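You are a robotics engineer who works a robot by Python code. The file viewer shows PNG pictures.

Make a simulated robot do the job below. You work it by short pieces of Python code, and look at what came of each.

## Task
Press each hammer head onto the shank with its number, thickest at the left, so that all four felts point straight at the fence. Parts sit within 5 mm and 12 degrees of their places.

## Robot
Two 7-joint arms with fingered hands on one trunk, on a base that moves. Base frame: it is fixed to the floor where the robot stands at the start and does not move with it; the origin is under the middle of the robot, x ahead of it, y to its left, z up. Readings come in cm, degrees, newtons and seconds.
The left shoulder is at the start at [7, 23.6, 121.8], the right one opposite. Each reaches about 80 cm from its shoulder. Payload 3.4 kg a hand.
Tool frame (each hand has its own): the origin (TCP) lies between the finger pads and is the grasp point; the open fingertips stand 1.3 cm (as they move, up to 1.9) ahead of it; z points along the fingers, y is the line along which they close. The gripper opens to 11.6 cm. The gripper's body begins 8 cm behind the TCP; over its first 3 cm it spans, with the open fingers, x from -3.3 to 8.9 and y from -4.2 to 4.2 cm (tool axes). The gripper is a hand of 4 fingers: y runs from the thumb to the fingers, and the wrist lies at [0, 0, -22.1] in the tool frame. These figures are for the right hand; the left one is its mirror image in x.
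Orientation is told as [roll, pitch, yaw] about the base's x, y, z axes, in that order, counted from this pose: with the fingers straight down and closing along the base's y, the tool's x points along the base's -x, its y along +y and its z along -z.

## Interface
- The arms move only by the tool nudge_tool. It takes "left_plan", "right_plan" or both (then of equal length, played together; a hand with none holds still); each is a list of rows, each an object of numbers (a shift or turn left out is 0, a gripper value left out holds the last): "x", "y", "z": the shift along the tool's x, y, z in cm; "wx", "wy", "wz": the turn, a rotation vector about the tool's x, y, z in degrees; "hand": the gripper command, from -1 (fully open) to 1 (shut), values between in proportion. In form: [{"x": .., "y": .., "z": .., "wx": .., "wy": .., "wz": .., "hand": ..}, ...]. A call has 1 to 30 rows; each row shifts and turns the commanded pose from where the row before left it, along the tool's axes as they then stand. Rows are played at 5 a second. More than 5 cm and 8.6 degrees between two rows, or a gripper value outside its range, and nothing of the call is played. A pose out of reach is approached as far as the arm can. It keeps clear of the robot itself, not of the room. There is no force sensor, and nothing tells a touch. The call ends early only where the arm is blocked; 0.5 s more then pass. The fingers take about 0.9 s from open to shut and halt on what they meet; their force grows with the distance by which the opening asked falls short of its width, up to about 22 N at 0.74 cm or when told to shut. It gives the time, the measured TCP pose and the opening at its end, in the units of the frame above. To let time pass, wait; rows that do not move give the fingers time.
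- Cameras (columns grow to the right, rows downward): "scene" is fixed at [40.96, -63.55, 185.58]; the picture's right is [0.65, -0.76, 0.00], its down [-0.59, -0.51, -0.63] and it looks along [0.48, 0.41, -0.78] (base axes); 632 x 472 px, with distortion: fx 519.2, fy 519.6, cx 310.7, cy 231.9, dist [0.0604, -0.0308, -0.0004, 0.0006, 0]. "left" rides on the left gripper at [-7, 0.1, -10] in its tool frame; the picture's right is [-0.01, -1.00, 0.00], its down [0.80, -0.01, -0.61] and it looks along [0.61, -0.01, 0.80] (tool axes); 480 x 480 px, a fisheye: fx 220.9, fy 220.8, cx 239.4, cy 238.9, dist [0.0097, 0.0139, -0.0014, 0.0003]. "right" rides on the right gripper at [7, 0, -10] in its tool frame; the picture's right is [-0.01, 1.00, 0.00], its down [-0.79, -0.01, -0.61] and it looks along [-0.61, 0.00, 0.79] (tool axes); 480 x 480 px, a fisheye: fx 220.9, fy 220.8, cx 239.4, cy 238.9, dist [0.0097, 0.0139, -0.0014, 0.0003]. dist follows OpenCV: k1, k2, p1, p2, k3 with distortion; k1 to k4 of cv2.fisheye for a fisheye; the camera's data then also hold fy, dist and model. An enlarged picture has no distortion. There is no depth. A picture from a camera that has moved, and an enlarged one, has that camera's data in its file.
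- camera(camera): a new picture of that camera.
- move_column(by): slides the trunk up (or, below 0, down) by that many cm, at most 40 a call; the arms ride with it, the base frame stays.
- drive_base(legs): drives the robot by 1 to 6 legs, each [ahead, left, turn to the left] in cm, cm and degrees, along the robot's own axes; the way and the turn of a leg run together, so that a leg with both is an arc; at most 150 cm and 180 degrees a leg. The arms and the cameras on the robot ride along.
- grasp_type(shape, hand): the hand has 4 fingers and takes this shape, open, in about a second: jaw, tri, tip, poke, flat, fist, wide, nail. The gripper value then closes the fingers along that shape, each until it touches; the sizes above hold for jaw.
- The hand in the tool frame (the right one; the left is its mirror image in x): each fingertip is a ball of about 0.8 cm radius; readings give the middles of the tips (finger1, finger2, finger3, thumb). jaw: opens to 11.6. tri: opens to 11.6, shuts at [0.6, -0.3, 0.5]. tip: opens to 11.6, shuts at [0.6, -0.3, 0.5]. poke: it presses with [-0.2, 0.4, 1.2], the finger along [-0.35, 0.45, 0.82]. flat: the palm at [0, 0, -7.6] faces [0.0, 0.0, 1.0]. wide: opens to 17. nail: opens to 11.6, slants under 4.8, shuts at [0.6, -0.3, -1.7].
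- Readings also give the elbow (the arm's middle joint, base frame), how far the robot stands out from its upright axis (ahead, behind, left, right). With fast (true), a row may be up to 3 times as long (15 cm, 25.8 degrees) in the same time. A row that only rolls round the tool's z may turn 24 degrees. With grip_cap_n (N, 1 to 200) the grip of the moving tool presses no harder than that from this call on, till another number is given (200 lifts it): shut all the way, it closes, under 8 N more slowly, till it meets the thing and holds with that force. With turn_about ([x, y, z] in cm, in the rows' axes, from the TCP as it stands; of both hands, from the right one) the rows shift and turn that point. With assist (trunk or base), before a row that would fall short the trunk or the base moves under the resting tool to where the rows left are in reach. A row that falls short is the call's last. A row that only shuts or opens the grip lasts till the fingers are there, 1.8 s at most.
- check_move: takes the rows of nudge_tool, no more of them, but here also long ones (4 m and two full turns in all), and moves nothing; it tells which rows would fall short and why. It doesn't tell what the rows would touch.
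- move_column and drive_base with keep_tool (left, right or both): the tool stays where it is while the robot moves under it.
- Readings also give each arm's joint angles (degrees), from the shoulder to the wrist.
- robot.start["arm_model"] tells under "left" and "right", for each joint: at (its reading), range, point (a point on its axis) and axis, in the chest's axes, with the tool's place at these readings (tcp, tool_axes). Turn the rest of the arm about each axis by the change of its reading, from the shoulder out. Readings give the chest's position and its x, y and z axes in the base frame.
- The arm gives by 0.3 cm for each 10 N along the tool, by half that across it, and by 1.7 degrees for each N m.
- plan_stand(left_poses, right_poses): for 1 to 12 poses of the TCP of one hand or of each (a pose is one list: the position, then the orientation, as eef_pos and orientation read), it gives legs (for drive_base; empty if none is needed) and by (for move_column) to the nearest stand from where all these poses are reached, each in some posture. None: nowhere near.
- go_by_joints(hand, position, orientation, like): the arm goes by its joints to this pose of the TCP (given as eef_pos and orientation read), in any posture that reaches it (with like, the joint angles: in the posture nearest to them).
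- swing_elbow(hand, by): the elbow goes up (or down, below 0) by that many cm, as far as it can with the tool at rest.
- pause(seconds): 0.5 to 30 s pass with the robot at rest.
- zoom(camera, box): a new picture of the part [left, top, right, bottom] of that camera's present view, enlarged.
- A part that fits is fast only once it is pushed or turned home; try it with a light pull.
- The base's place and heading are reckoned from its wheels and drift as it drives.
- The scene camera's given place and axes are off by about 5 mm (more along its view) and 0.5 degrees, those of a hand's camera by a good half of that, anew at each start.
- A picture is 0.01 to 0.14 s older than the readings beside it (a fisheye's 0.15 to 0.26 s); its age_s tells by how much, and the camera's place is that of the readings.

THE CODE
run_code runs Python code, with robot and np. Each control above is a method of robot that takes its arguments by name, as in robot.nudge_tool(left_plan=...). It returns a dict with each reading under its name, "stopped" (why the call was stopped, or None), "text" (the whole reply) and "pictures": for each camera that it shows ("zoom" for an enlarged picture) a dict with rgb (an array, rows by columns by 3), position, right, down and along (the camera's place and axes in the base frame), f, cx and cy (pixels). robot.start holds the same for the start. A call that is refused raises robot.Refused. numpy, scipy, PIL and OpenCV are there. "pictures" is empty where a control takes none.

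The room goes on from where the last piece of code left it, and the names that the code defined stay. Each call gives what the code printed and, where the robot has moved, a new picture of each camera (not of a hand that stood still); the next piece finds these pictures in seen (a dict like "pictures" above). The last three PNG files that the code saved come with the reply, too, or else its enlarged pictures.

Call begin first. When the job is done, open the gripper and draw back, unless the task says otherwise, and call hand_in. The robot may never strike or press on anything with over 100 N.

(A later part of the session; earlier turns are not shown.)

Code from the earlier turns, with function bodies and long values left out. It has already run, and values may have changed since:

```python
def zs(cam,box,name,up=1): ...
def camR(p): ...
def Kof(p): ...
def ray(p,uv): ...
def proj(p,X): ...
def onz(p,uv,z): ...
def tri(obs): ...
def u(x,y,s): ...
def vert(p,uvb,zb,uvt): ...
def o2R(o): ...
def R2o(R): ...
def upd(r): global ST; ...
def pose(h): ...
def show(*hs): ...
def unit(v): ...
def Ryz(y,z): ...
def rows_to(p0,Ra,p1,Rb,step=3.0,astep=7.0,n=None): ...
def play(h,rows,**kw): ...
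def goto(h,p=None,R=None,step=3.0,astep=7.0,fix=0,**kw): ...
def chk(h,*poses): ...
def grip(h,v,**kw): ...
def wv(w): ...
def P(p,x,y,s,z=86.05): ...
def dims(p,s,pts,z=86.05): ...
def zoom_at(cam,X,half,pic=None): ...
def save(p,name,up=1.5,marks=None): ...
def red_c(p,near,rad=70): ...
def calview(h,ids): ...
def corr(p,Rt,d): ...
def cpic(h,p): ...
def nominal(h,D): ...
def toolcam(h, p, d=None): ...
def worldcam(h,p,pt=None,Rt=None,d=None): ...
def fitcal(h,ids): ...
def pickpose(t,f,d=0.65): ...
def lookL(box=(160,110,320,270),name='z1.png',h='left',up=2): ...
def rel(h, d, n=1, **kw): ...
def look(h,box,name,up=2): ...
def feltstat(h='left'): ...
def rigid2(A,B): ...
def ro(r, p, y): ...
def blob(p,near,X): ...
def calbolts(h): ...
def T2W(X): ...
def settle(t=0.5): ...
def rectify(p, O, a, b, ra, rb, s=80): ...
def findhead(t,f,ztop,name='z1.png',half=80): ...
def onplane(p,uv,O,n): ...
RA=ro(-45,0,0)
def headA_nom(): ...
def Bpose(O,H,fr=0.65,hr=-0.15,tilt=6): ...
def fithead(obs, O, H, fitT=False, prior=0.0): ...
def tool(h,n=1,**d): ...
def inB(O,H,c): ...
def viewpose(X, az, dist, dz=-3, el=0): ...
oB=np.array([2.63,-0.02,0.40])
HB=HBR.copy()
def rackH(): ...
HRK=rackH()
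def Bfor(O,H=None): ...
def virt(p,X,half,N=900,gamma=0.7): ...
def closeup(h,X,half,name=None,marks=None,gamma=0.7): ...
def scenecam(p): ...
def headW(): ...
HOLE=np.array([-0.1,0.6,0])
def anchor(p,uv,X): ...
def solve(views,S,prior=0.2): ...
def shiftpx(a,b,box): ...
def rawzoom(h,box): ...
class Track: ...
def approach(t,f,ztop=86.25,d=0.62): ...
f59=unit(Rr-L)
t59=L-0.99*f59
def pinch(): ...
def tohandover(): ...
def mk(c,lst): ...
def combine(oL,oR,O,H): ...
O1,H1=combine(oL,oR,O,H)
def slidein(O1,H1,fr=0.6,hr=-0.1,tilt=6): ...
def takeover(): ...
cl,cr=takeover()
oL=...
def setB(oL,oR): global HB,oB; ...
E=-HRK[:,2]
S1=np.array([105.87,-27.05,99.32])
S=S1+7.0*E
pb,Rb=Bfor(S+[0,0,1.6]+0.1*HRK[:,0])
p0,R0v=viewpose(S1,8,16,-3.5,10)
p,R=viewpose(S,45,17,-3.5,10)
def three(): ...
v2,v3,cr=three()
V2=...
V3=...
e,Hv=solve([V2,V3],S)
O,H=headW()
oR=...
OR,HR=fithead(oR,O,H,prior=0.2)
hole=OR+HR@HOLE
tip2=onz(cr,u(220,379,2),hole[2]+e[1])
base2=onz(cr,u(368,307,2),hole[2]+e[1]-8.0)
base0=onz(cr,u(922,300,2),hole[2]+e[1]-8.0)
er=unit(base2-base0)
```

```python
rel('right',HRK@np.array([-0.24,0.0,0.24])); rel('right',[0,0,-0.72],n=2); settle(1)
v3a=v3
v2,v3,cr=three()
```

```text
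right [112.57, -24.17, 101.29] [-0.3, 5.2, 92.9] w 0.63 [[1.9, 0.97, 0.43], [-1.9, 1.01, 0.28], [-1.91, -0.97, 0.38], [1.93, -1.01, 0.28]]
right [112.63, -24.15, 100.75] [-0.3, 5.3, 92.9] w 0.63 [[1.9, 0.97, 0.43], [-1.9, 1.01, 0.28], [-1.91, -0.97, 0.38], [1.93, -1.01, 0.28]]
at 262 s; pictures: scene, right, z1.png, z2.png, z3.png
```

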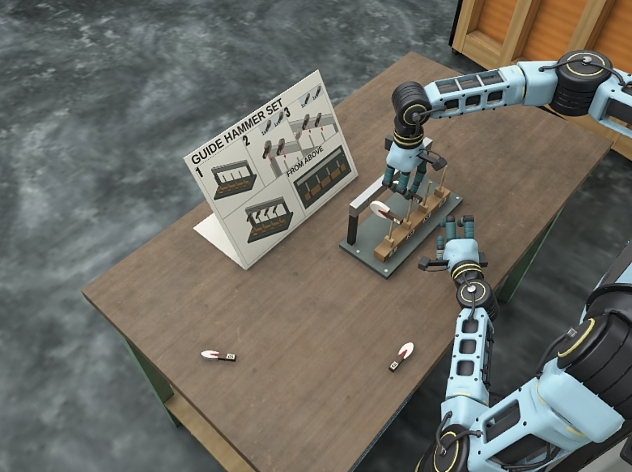

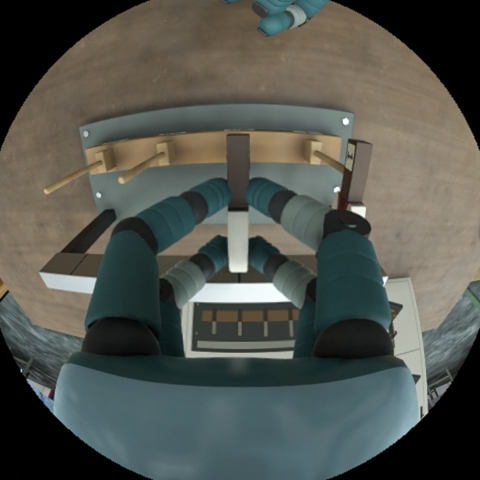

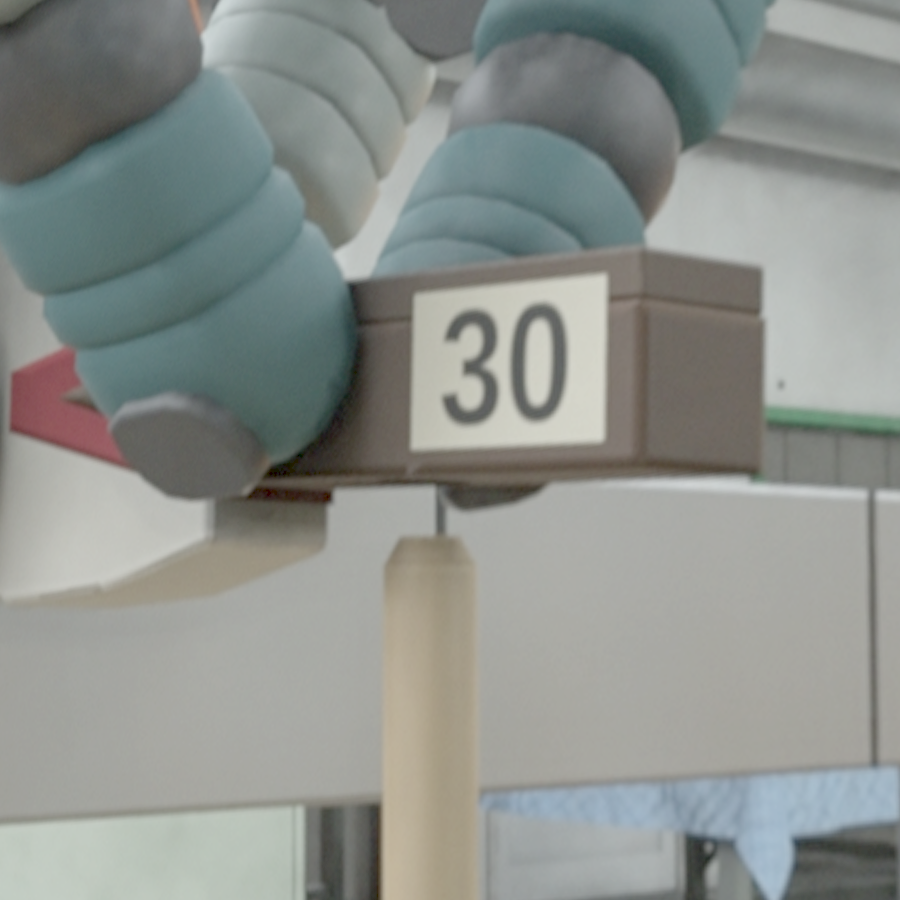

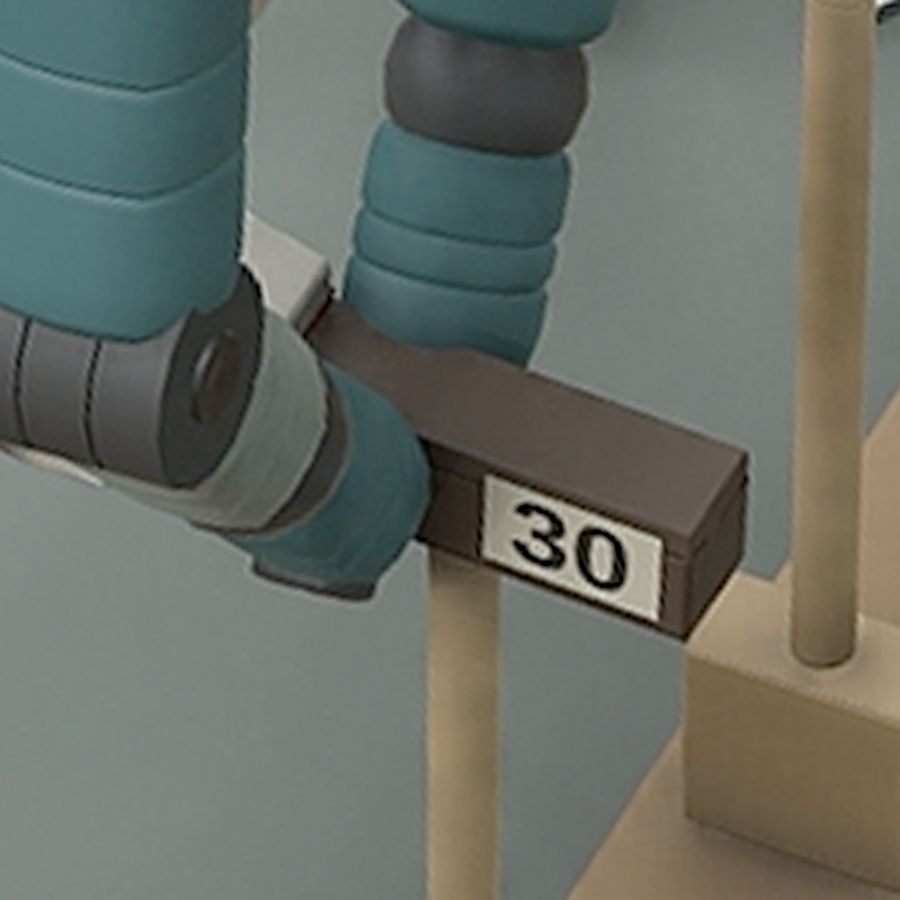

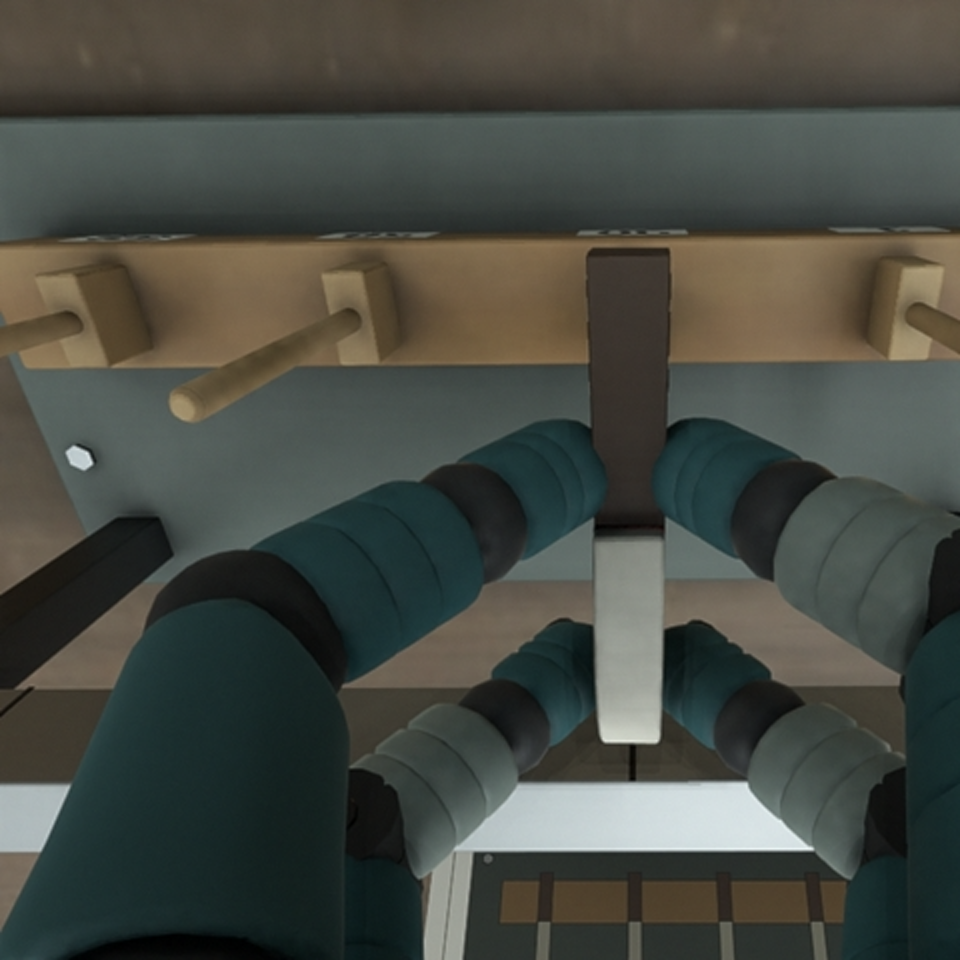

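```python
V2=(v2,(429,537),[((-2.3,-.6,1),(643,249)),((-2.3,.6,1),(642,467)),((-2.3,.6,-1),(761,471)),((-2.3,-.6,-1),(762,267)),((-.55,.47,1),(411,451)),((-.55,-.47,1),(413,293)),((-2.09,.47,1),(605,442)),((-2.09,-.47,1),(608,273)),((1.3,1.02,1),(210,543)),((1.3,1.02,-1),(326,547))])
V3=(v3,(463,531),[((-2.3,-.6,1),(688,537)),((-2.3,.6,1),(686,641)),((-2.3,-.6,-1),(747,453)),((-2.3,.6,-1),(746,555)),((-.55,-.47,1),(484,474)),((-.55,.47,1),(482,555)),((-2.09,-.47,1),(663,537)),((-2.09,.47,1),(660,620)),((1.3,-1.02,-1),(326,261))])
e,Hv=solve([V2,V3],S)
c=np.array([-e[0],0,-e[2]]); print(c)
T=Track(S); hb=(405,230,770,400); sb=(360,700,500,880)
rel('right',HRK@c); settle(); v=T.step(hb,sb)
for k in range(3):
    rel('right',np.array([0,0,-0.27])); settle(); v=T.step(hb,sb)
T.sheet('z1.png')
```

```text
shift(f,h,n) [ 0.09  0.2  -0.03] rot [-0.03 -0.35 -0.85] T 1.0 res [0.03 0.03 0.06 0.06 0.02 0.01 0.02 0.01 0.01 0.01 0.03 0.01 0.02 0.03 0.02 0.02 0.02 0.03 0.02] sd [0.01 0.01 0.01 0.69 0.37 0.33]
bore - tip (f,h,n) [-0.01 -0.37  0.09] rot vs rack (f,h,n) [-0.32 -0.14 -0.96]
[ 0.01  0.   -0.09]
right [112.6, -24.19, 100.61] [-0.3, 5.2, 92.9] w 0.63 [[1.9, 0.97, 0.43], [-1.9, 1.01, 0.28], [-1.91, -0.97, 0.38], [1.93, -1.01, 0.28]]
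   head moved right 0.11 down 0.09 (match 1.00); background 0.00 0.00
right [112.68, -24.22, 100.36] [-0.3, 5.2, 92.9] w 0.62 [[1.81, 1.09, 0.37], [-1.9, 1.01, 0.28], [-1.91, -0.97, 0.38], [1.93, -1.01, 0.28]]
   head moved right 0.19 down 0.37 (match 0.99); background 0.00 0.00
right [112.64, -24.18, 100.18] [-0.3, 5.3, 92.9] w 0.63 [[1.81, 1.09, 0.37], [-1.9, 1.01, 0.28], [-1.91, -0.97, 0.38], [1.93, -1.01, 0.28]]
   head moved right 0.03 down 0.54 (match 0.99); background 0.00 0.01
right [112.57, -24.31, 99.97] [-0.2, 5.3, 92.9] w 0.64 [[1.81, 1.09, 0.37], [-1.9, 1.01, 0.28], [-1.91, -0.97, 0.38], [1.93, -1.01, 0.28]]
   head moved right 0.04 down 0.65 (match 0.99); background 0.02 0.01
at 266 s; pictures: scene, right, z1.png
```

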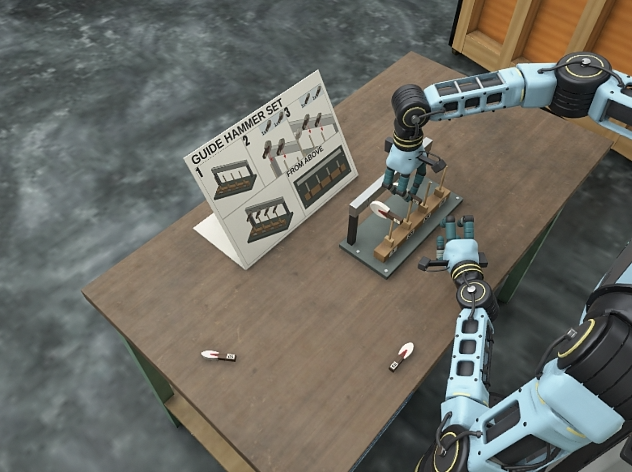

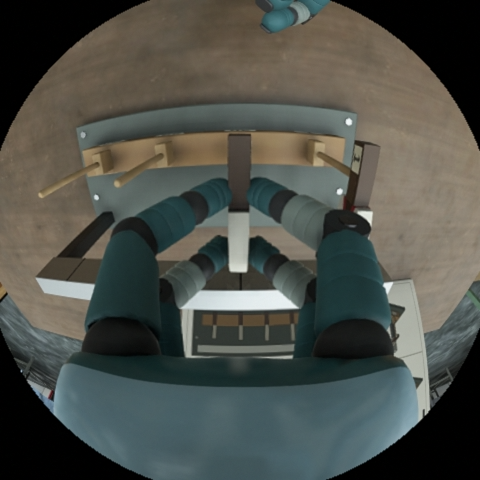

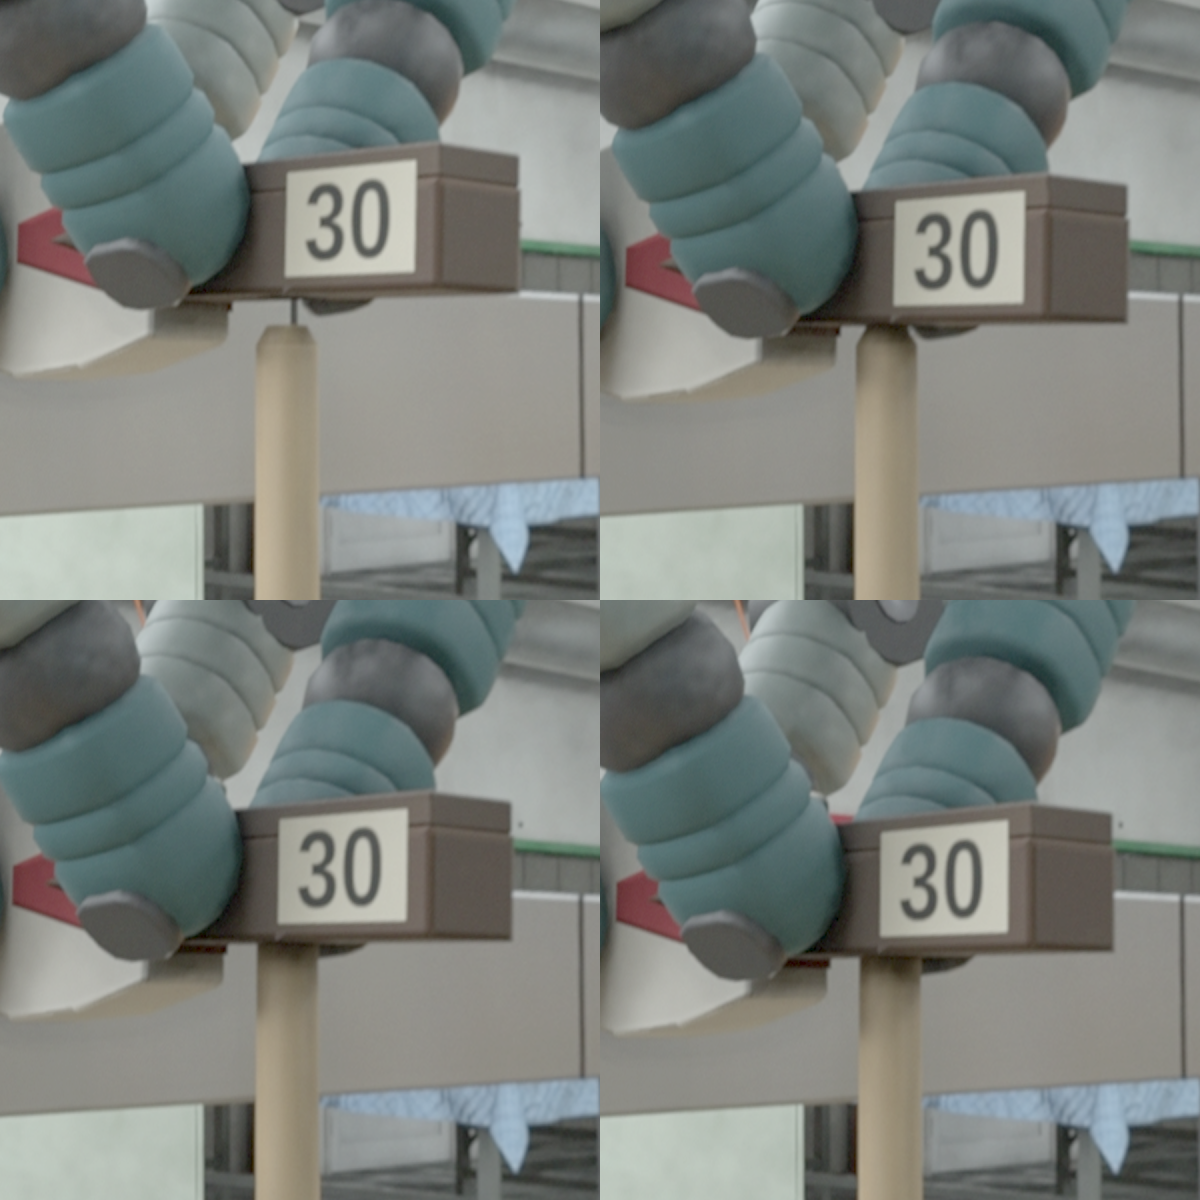

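```python
for k in range(6):
    rel('right',np.array([0,0,-0.23])+(0.07*HRK[:,2] if k==0 else 0)); settle(); v=T.step(hb,sb)
T.sheet('z1.png')
```

```text
right [112.64, -24.1, 99.98] [-0.3, 5.4, 92.8] w 0.68 [[1.81, 1.09, 0.37], [-1.9, 1.01, 0.28], [-1.91, -0.97, 0.38], [1.85, -1.02, 0.36]]
   head moved right 0.00 down 0.69 (match 0.98); background -0.01 0.01
right [112.54, -24.18, 99.8] [-0.4, 5.5, 92.8] w 0.68 [[1.81, 1.09, 0.37], [-1.9, 1.01, 0.28], [-1.91, -0.97, 0.38], [1.85, -1.02, 0.36]]
   head moved right 0.00 down 0.80 (match 0.99); background -0.02 0.02
right [112.55, -24.18, 99.61] [-0.3, 5.5, 92.8] w 0.65 [[1.89, 0.98, 0.41], [-1.9, 1.01, 0.28], [-1.91, -0.97, 0.38], [1.85, -1.02, 0.36]]
   head moved right 0.01 down 0.90 (match 0.98); background 0.00 0.02
right [112.57, -24.2, 99.19] [-0.3, 5.5, 92.8] w 0.65 [[1.89, 0.98, 0.41], [-1.9, 1.01, 0.28], [-1.91, -0.97, 0.38], [1.85, -1.02, 0.36]]
   head moved right 0.02 down 1.33 (match 0.98); background 0.00 0.05
right [112.53, -24.09, 99.08] [-0.2, 5.5, 92.9] w 0.65 [[1.89, 0.98, 0.41], [-1.9, 1.01, 0.28], [-1.91, -0.97, 0.38], [1.85, -1.02, 0.36]]
   head moved right -0.02 down 1.33 (match 0.98); background -0.04 0.08
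right [112.57, -24.18, 99.07] [-0.2, 5.6, 92.9] w 0.68 [[1.89, 0.98, 0.41], [-1.9, 1.01, 0.28], [-1.91, -0.97, 0.38], [1.85, -1.02, 0.36]]
   head moved right 0.00 down 1.33 (match 0.98); background -0.02 0.06
at 272 s; pictures: scene, right, z1.png
```

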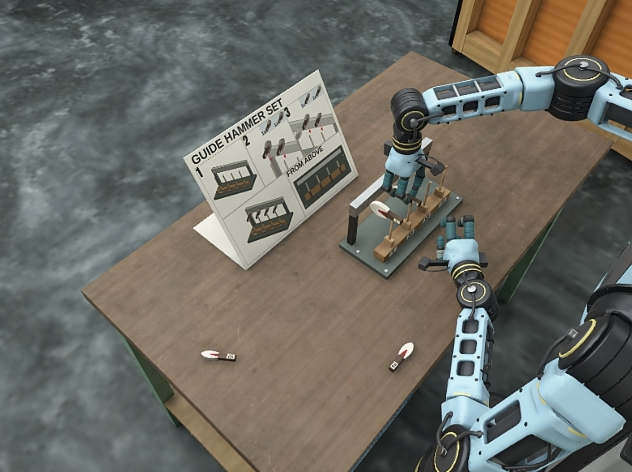

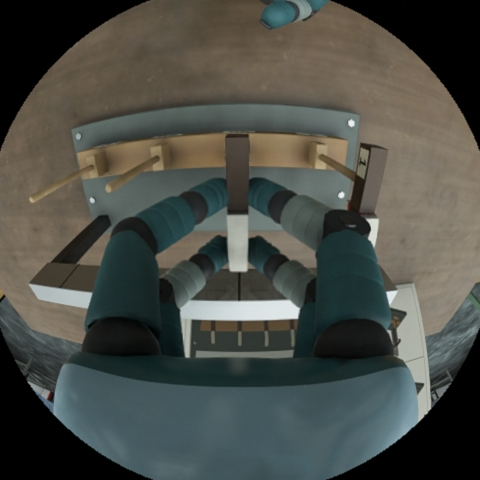

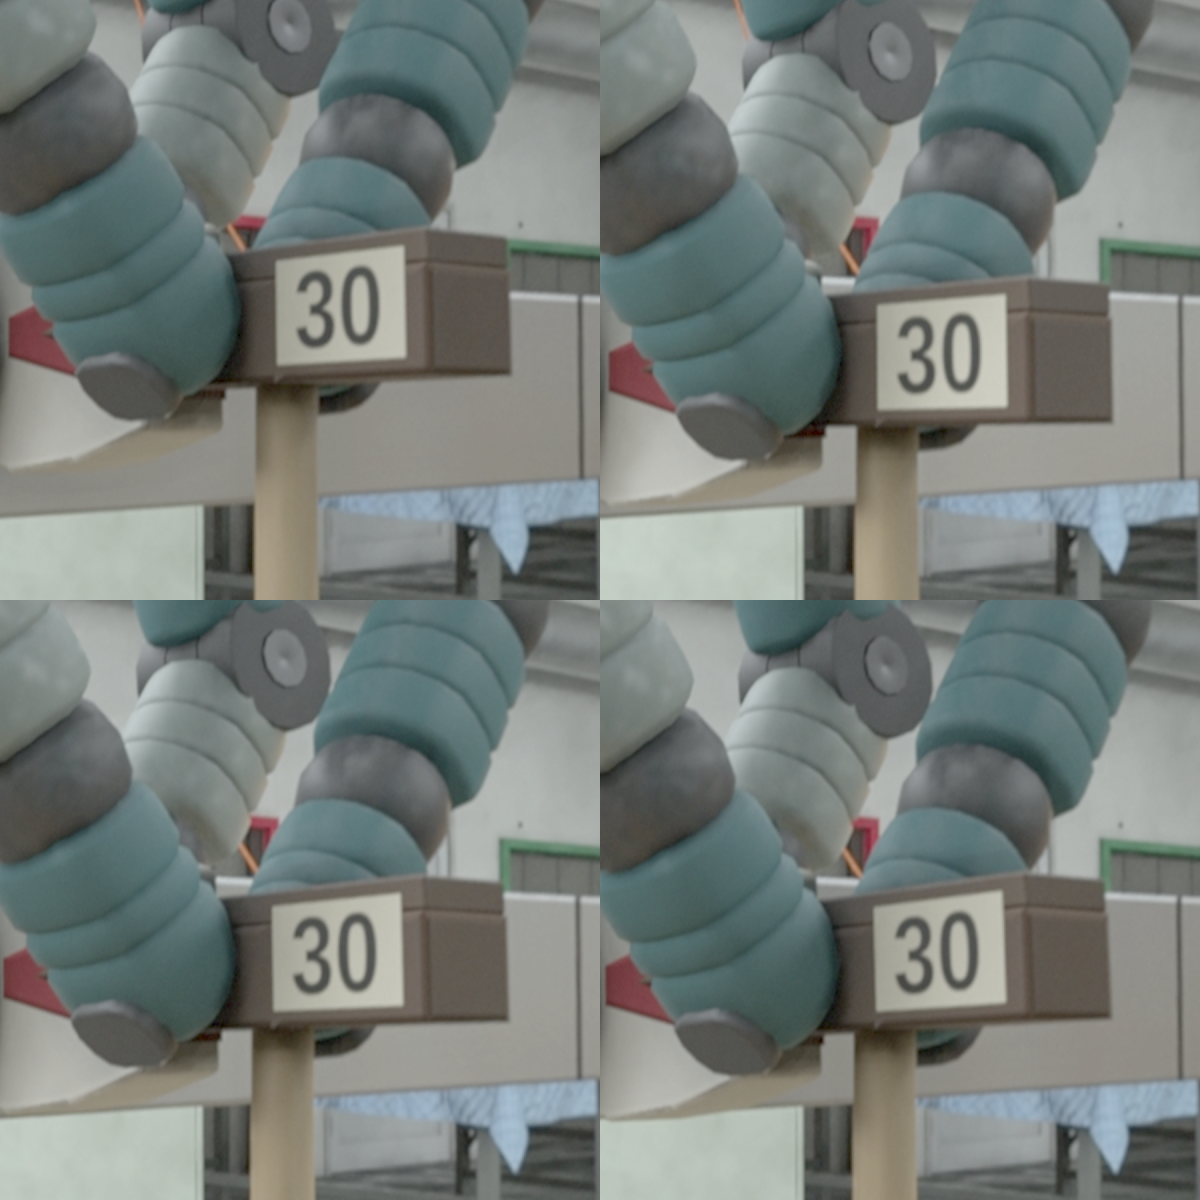

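```python
def release(up=0.75):
    rel('right',np.array([0,0,up]),n=2); settle(); v=T.step(hb,sb)
    rel('right',np.array([0,0,0.3])); settle(); v=T.step(hb,sb)
    rel('right',np.array([0,0,-0.25])); settle()
    grip('right',wv(3.2)); settle(); v=T.step(hb,sb)
    rel('right',np.array([0,0,7]),n=4); settle(); v=T.step(hb,sb)
    T.sheet('z1.png')
release()
v=closeup('scene',S+[0,2,0],12,'z2.png')
```

```text
right [112.52, -24.35, 99.31] [-0.2, 5.6, 92.9] w 0.66 [[1.89, 0.98, 0.41], [-1.9, 1.01, 0.28], [-1.91, -0.97, 0.38], [1.85, -1.02, 0.36]]
   head moved right 0.05 down 1.38 (match 0.98); background 0.02 0.04
right [112.63, -24.12, 99.31] [-0.4, 5.3, 92.9] w 0.59 [[1.93, 1.07, 0.37], [-1.9, 1.01, 0.28], [-1.91, -0.97, 0.38], [1.85, -1.02, 0.36]]
   head moved right 0.06 down 1.41 (match 0.96); background 0.03 0.04
right [112.63, -24.12, 99.3] [-0.4, 5.2, 92.9] w 0.58 [[1.93, 1.07, 0.37], [-1.9, 1.01, 0.28], [-1.91, -0.97, 0.38], [1.85, -1.02, 0.36]]
right width 3.3 [[1.89, 2.4, 0.48], [-1.86, 2.41, 0.44], [-1.93, -2.37, 0.45], [1.91, -2.44, 0.41]]
   head moved right 0.02 down 1.34 (match 0.98); background 0.00 0.02
right [112.74, -24.35, 106.26] [-0.4, 5.2, 92.8] w 3.3 [[1.89, 2.4, 0.48], [-1.86, 2.41, 0.44], [-1.93, -2.37, 0.45], [1.91, -2.44, 0.41]]
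   head moved right 0.03 down 1.33 (match 0.97); background 0.01 0.01
at 278 s; pictures: scene, right, z1.png, z2.png
```

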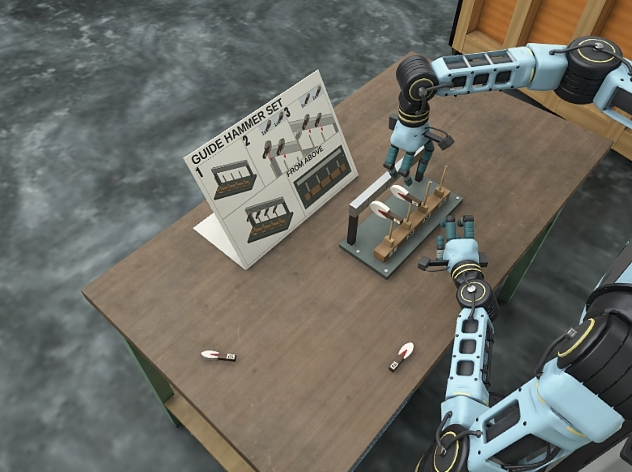

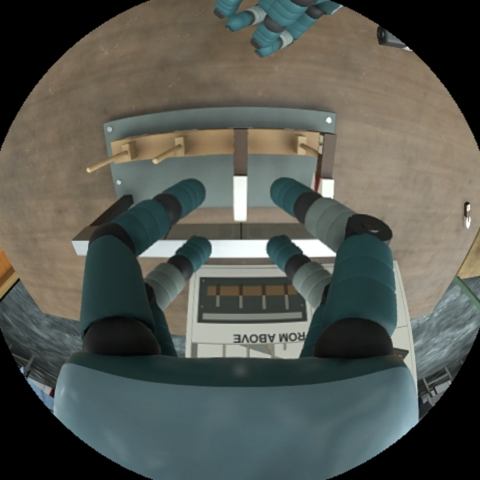

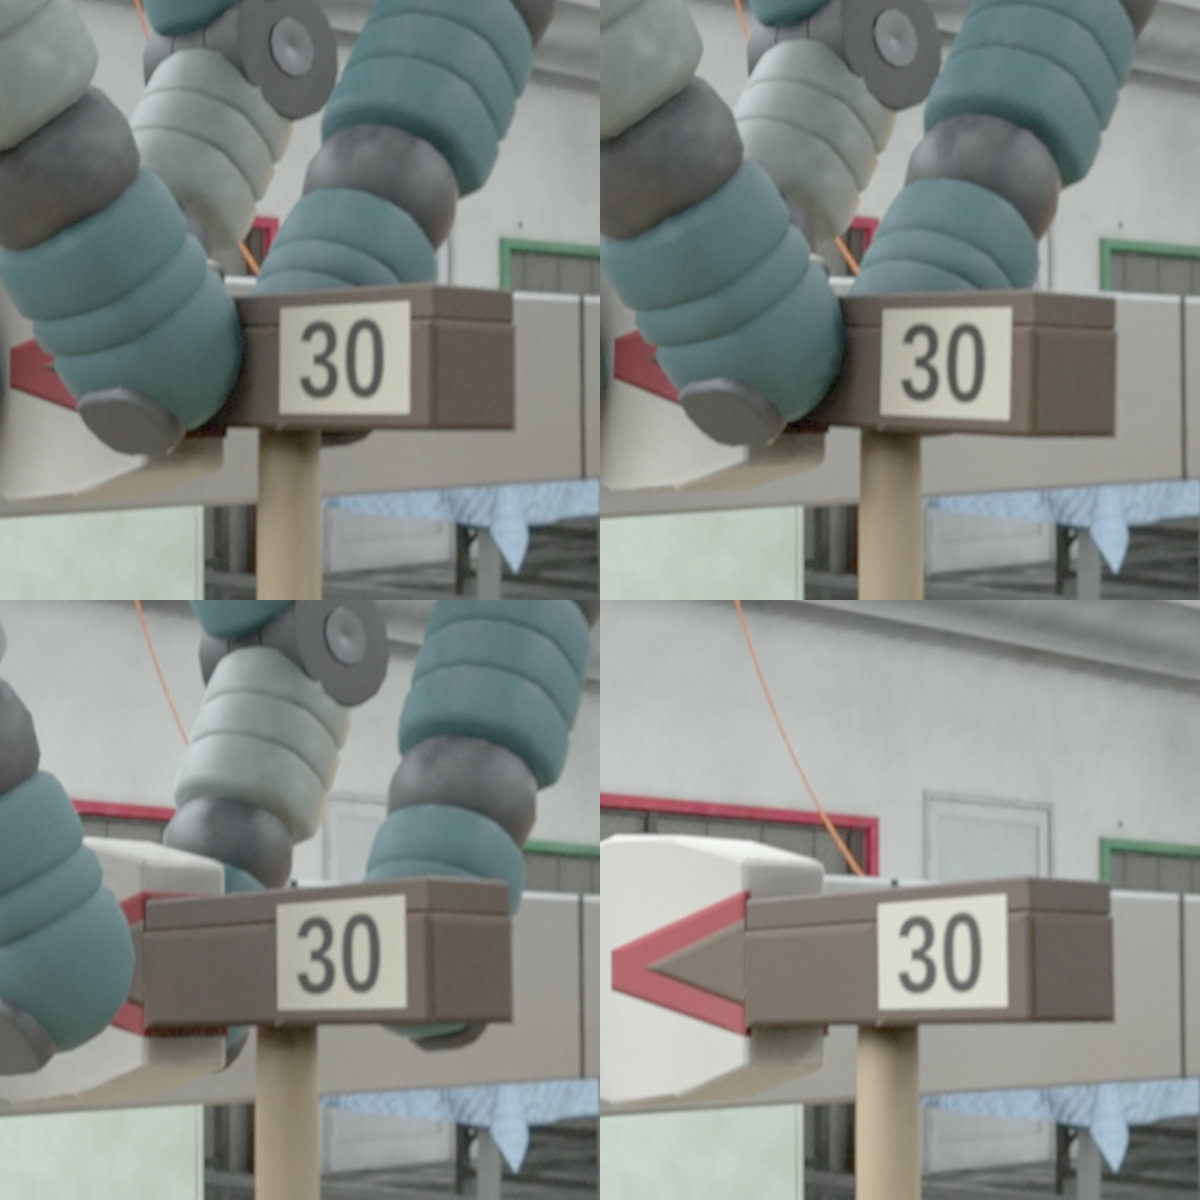

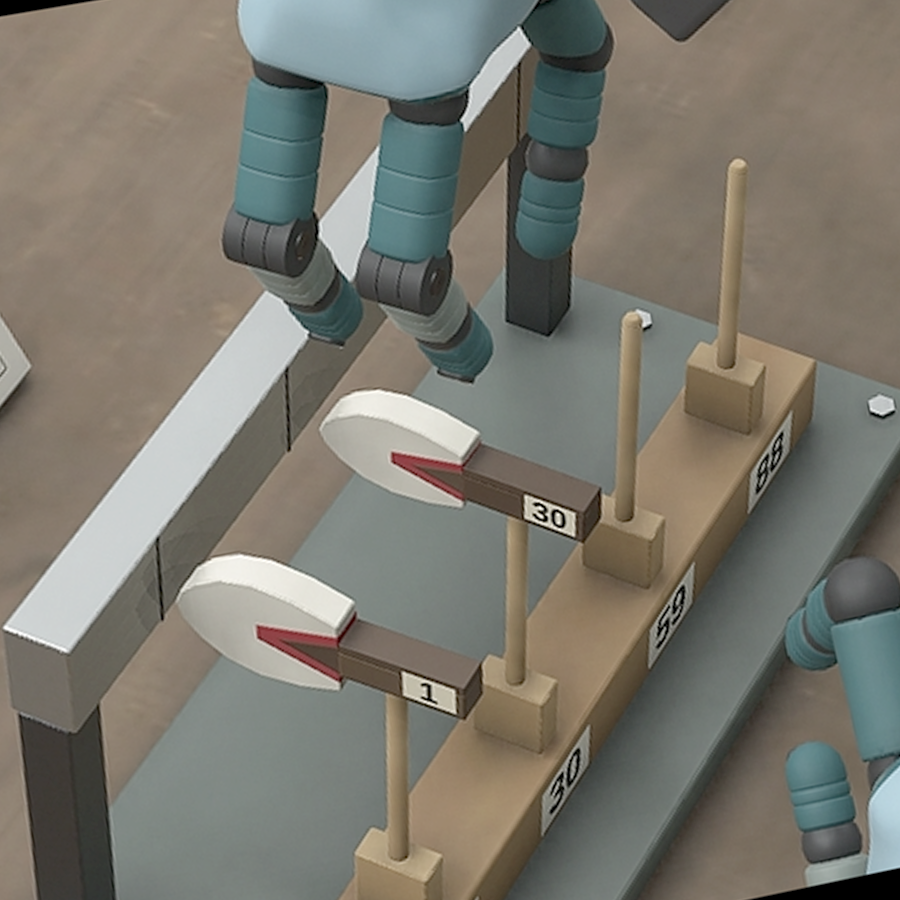

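```python
goto('right',[122,-36,108],ro(0,0,0))
goto('left',p0+[-5,-5,3],R0v); goto('left',[90,-46,99],RA); goto('left',[82,-44,97],ro(0,0,0))
pp,Rp=pickpose(t59,f59); r=chk('left',(pp+[0,0,92],Rp),(pp+[0,0,84],Rp))
if 'every row' in r['text']:
    t59,f59=approach(t59,f59)
show('left')
```

```text
right at [121.98 -35.65 107.98] err [-0.02  0.35 -0.02] ang 0.64
left at [ 96.59 -39.82  99.6 ] err [-0.02  0.24 -0.01] ang 0.36
left at [ 89.98 -46.07  98.94] err [-0.02 -0.07 -0.06] ang 0.32
left at [ 81.89 -44.09  97.09] err [-0.11 -0.09  0.09] ang 0.32
every row is in reach
left fingertips at the last pose, as now bent (base frame): [[84.1, -44.3, 85.6], [80.3, -44.6, 85.6], [80.6, -49.0, 85.7], [84.4, -48.7, 85.8]]
left at [ 82.38 -46.61  92.09] err [0.22 0.   0.09] ang 0.41
tail [ 83.43 -46.6   86.25] f [1.   0.07 0.  ] label [0.95 1.56] label->red 3.5772555537075825 in tool [-1.14  0.06  5.81] [-1.   -0.01 -0.  ]
left at [ 82.26 -46.69  86.45] err [ 0.11 -0.   -0.05] ang 0.43
tail [ 83.49 -46.65  86.25] f [1.   0.07 0.  ] label [0.93 1.52] label->red 3.5820476842589746 in tool [-1.25  0.02  0.25] [-1.    0.    0.01]
last leg [-0.03  0.01 -1.59]
left [82.21, -46.56, 84.92] [-0.1, -0.3, 3.7] w 2.86 [[-1.95, 2.22, -1.74], [1.89, 2.22, -1.71], [1.93, -2.16, -1.73], [-1.92, -2.15, -1.74]]
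left [82.28, -46.62, 84.43] [-0.2, -0.3, 3.7] w 2.86 [[-1.95, 2.22, -1.74], [1.89, 2.22, -1.71], [1.93, -2.16, -1.73], [-1.92, -2.15, -1.74]]
left [82.29, -46.62, 84.43] [-0.1, -0.3, 3.7] w 2.86 q [43.4, 65.3, -80.9, 120.1, -124.2, 71.2, -120.0] elb [59.85, -64.5, 117.45]
at 293 s; pictures: scene, right, left, z1.png, z2.png, z3.png
```

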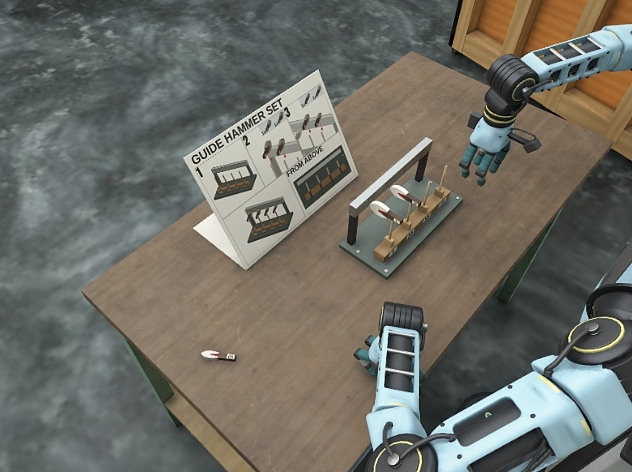

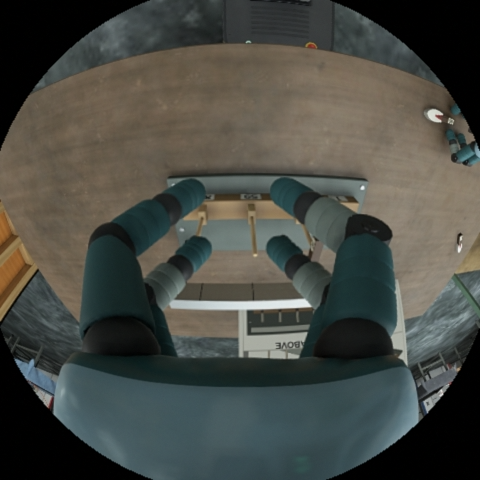

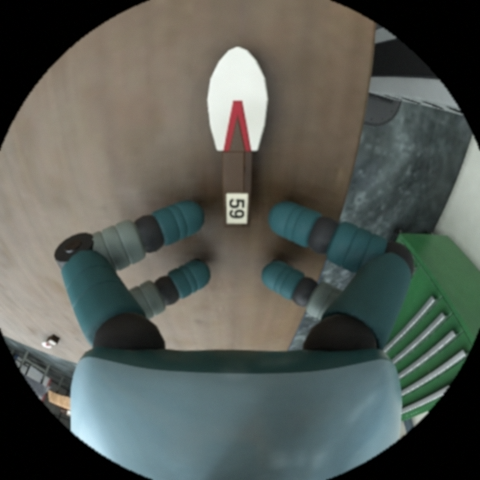

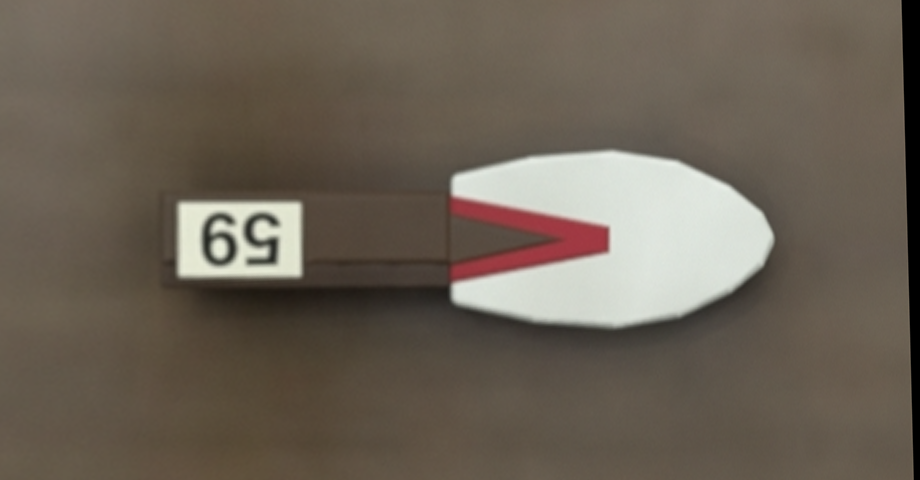

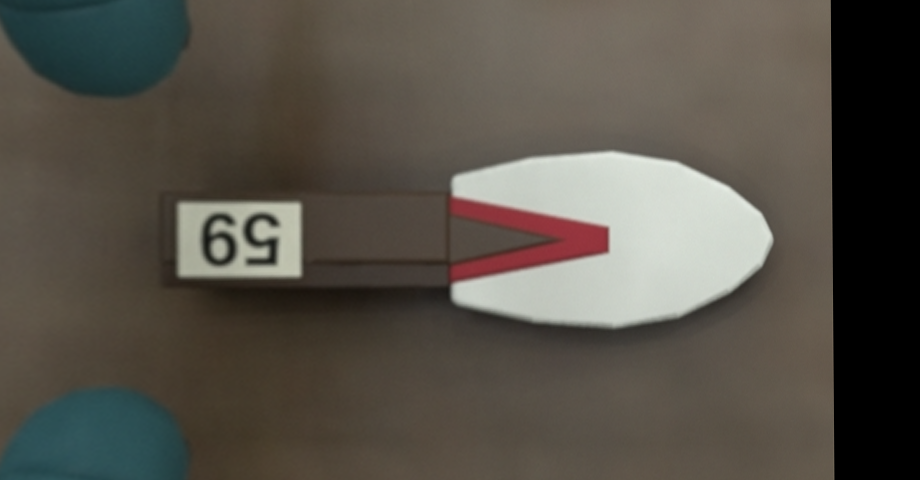

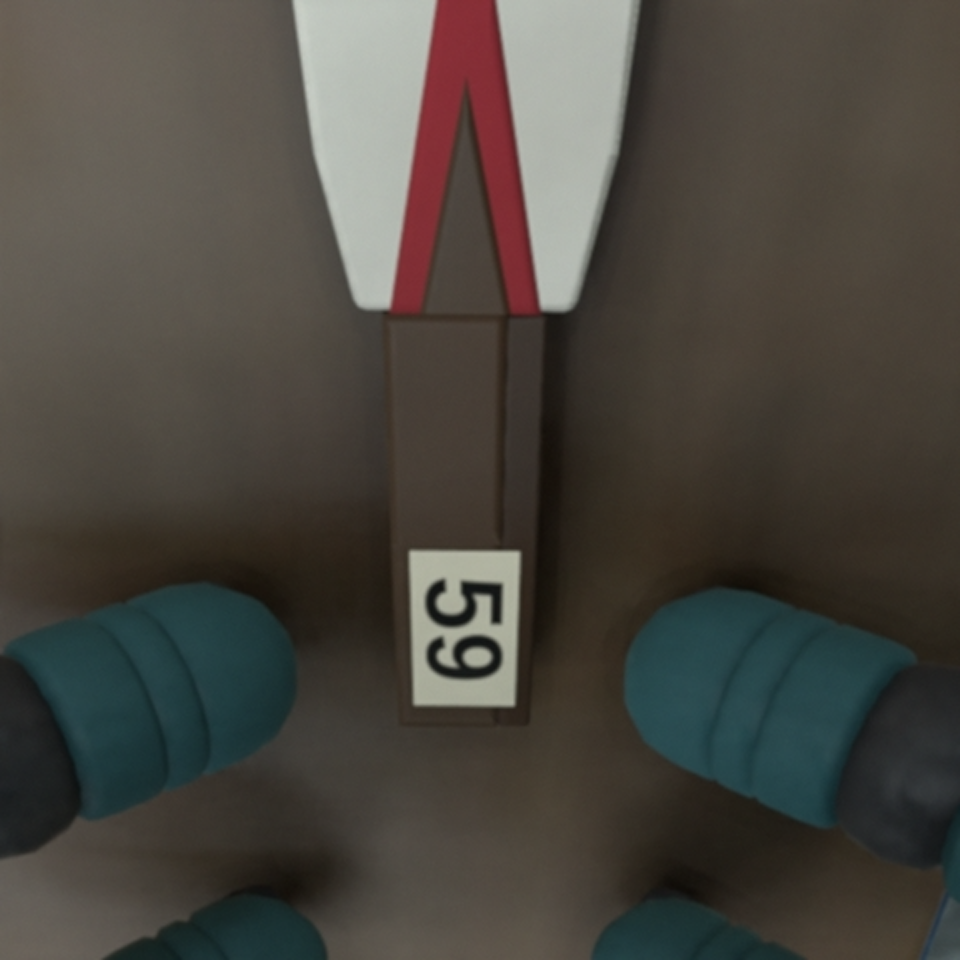

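```python
rel('left',np.array([0,0,-0.22])+0.04*f59); settle(); look('left',(160,110,320,270),'z1.png',2)
pinch()
```

```text
left [82.24, -46.68, 84.17] [-0.2, -0.3, 3.7] w 2.86 [[-1.95, 2.22, -1.74], [1.89, 2.22, -1.71], [1.93, -2.16, -1.73], [-1.92, -2.15, -1.74]]
left width 0.56 [[-1.88, 1.45, -1.82], [1.91, 0.75, -1.72], [1.99, -0.64, -1.71], [-1.95, -1.22, -1.62]]
felt 4209 46 152 206 266 296.3
left width 0.51 [[-1.94, 1.16, -1.87], [1.89, 0.49, -1.99], [1.94, -0.56, -1.99], [-1.86, -1.12, -1.72]]
left [82.23, -46.54, 87.28] [-0.1, -0.3, 3.7] w 0.43 [[-1.94, 1.16, -1.87], [1.87, 0.56, -1.91], [1.91, -0.62, -1.86], [-1.86, -1.12, -1.72]]
felt 4139 47 152 206 266 299.6
at 300 s; pictures: scene, left, z1.png, z2.png, z3.png
```

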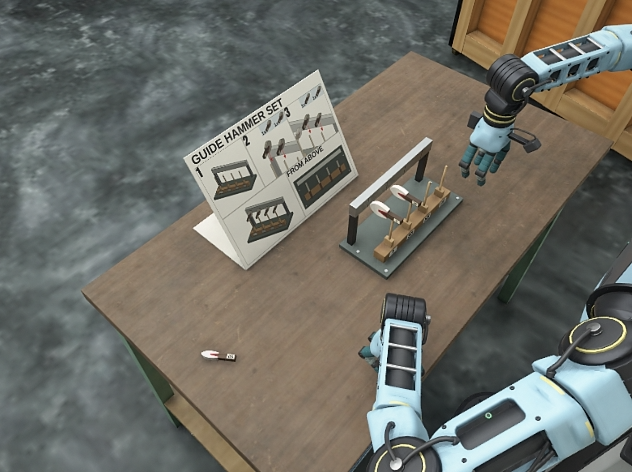

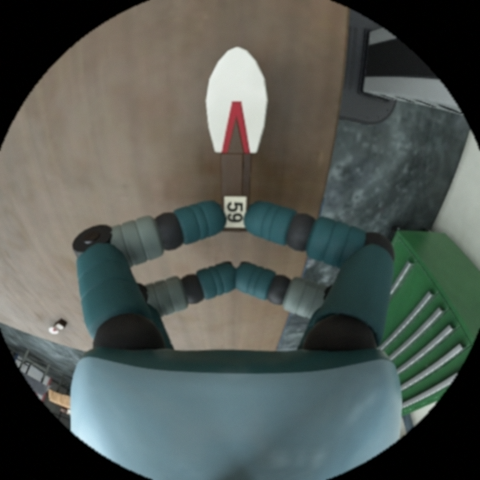

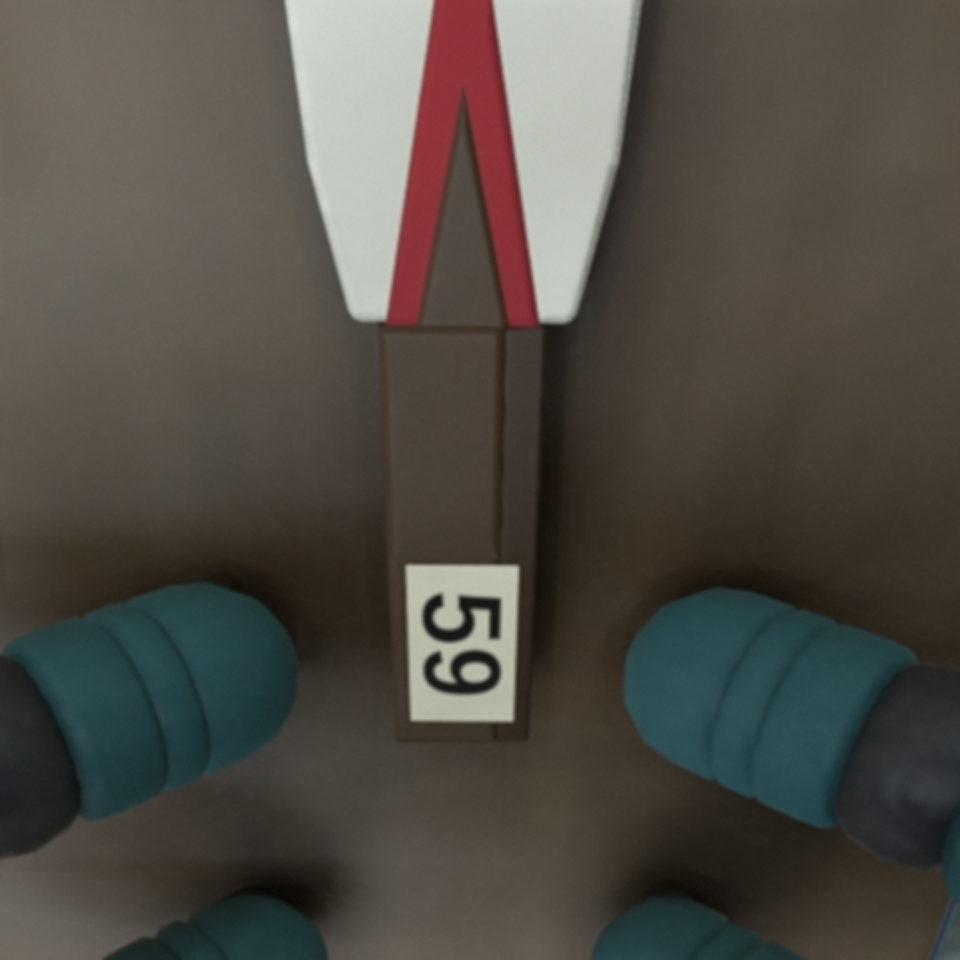

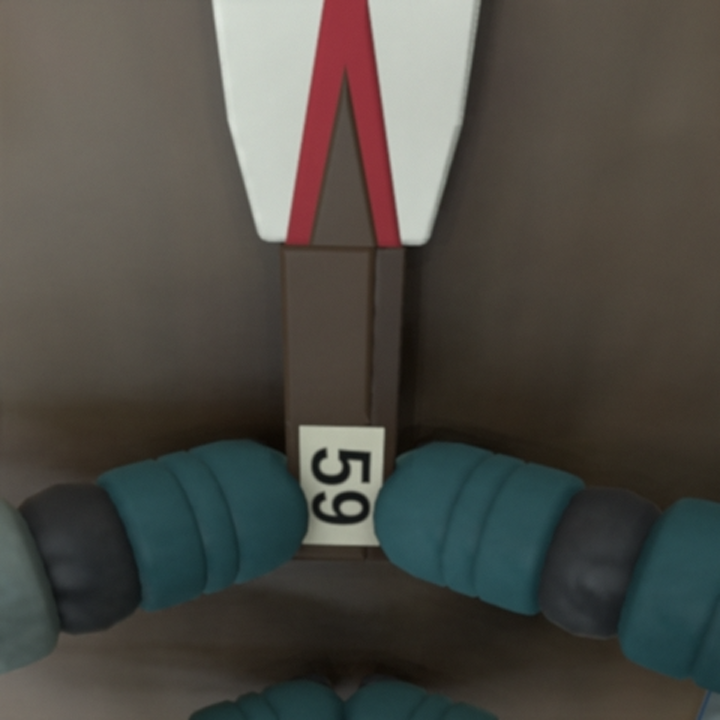

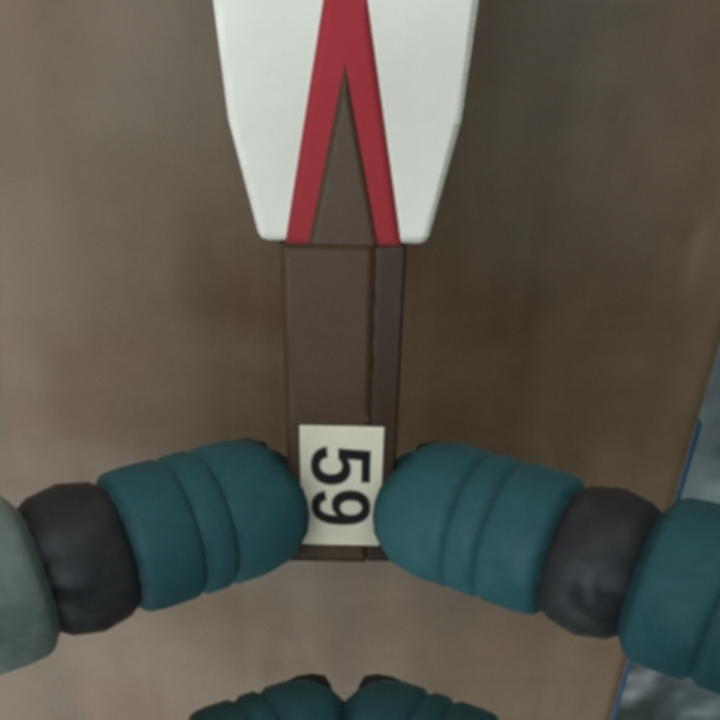

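```python
goto('left',[83,-46,93],step=1.5)
O,H,cl,cr=tohandover()
```

```text
left at [ 83.07 -46.12  92.88] err [ 0.07 -0.12 -0.12] ang 0.0
left at [ 91.91 -46.06  94.03] err [-0.09 -0.06  0.03] ang 0.22
felt 4202 48 151 206 266 303.9
left at [104.15 -47.34  94.12] err [0.15 0.16 0.12] ang 0.3
felt 3971 50 150 206 265 306.9
right at [112.95 -39.15 105.31] err [0.15 0.15 0.  ] ang 0.4
right at [107.6  -40.37 100.02] err [ 0.03 -0.02 -0.01] ang 0.17
left [104.13, -47.35, 94.12] [-45.0, 0.0, 92.9] w 0.42 q [27.7, 54.6, -62.0, 127.2, -107.8, 49.1, -35.0] elb [62.68, -64.6, 112.21]
right [107.61, -40.35, 100.04] [45.2, 4.4, 97.2] w 3.3 q [74.8, 50.0, -94.6, 113.4, -71.6, 44.3, 135.2] elb [149.25, -51.28, 122.26]
at 312 s; pictures: scene, right, left, z1.png, z2.png
```

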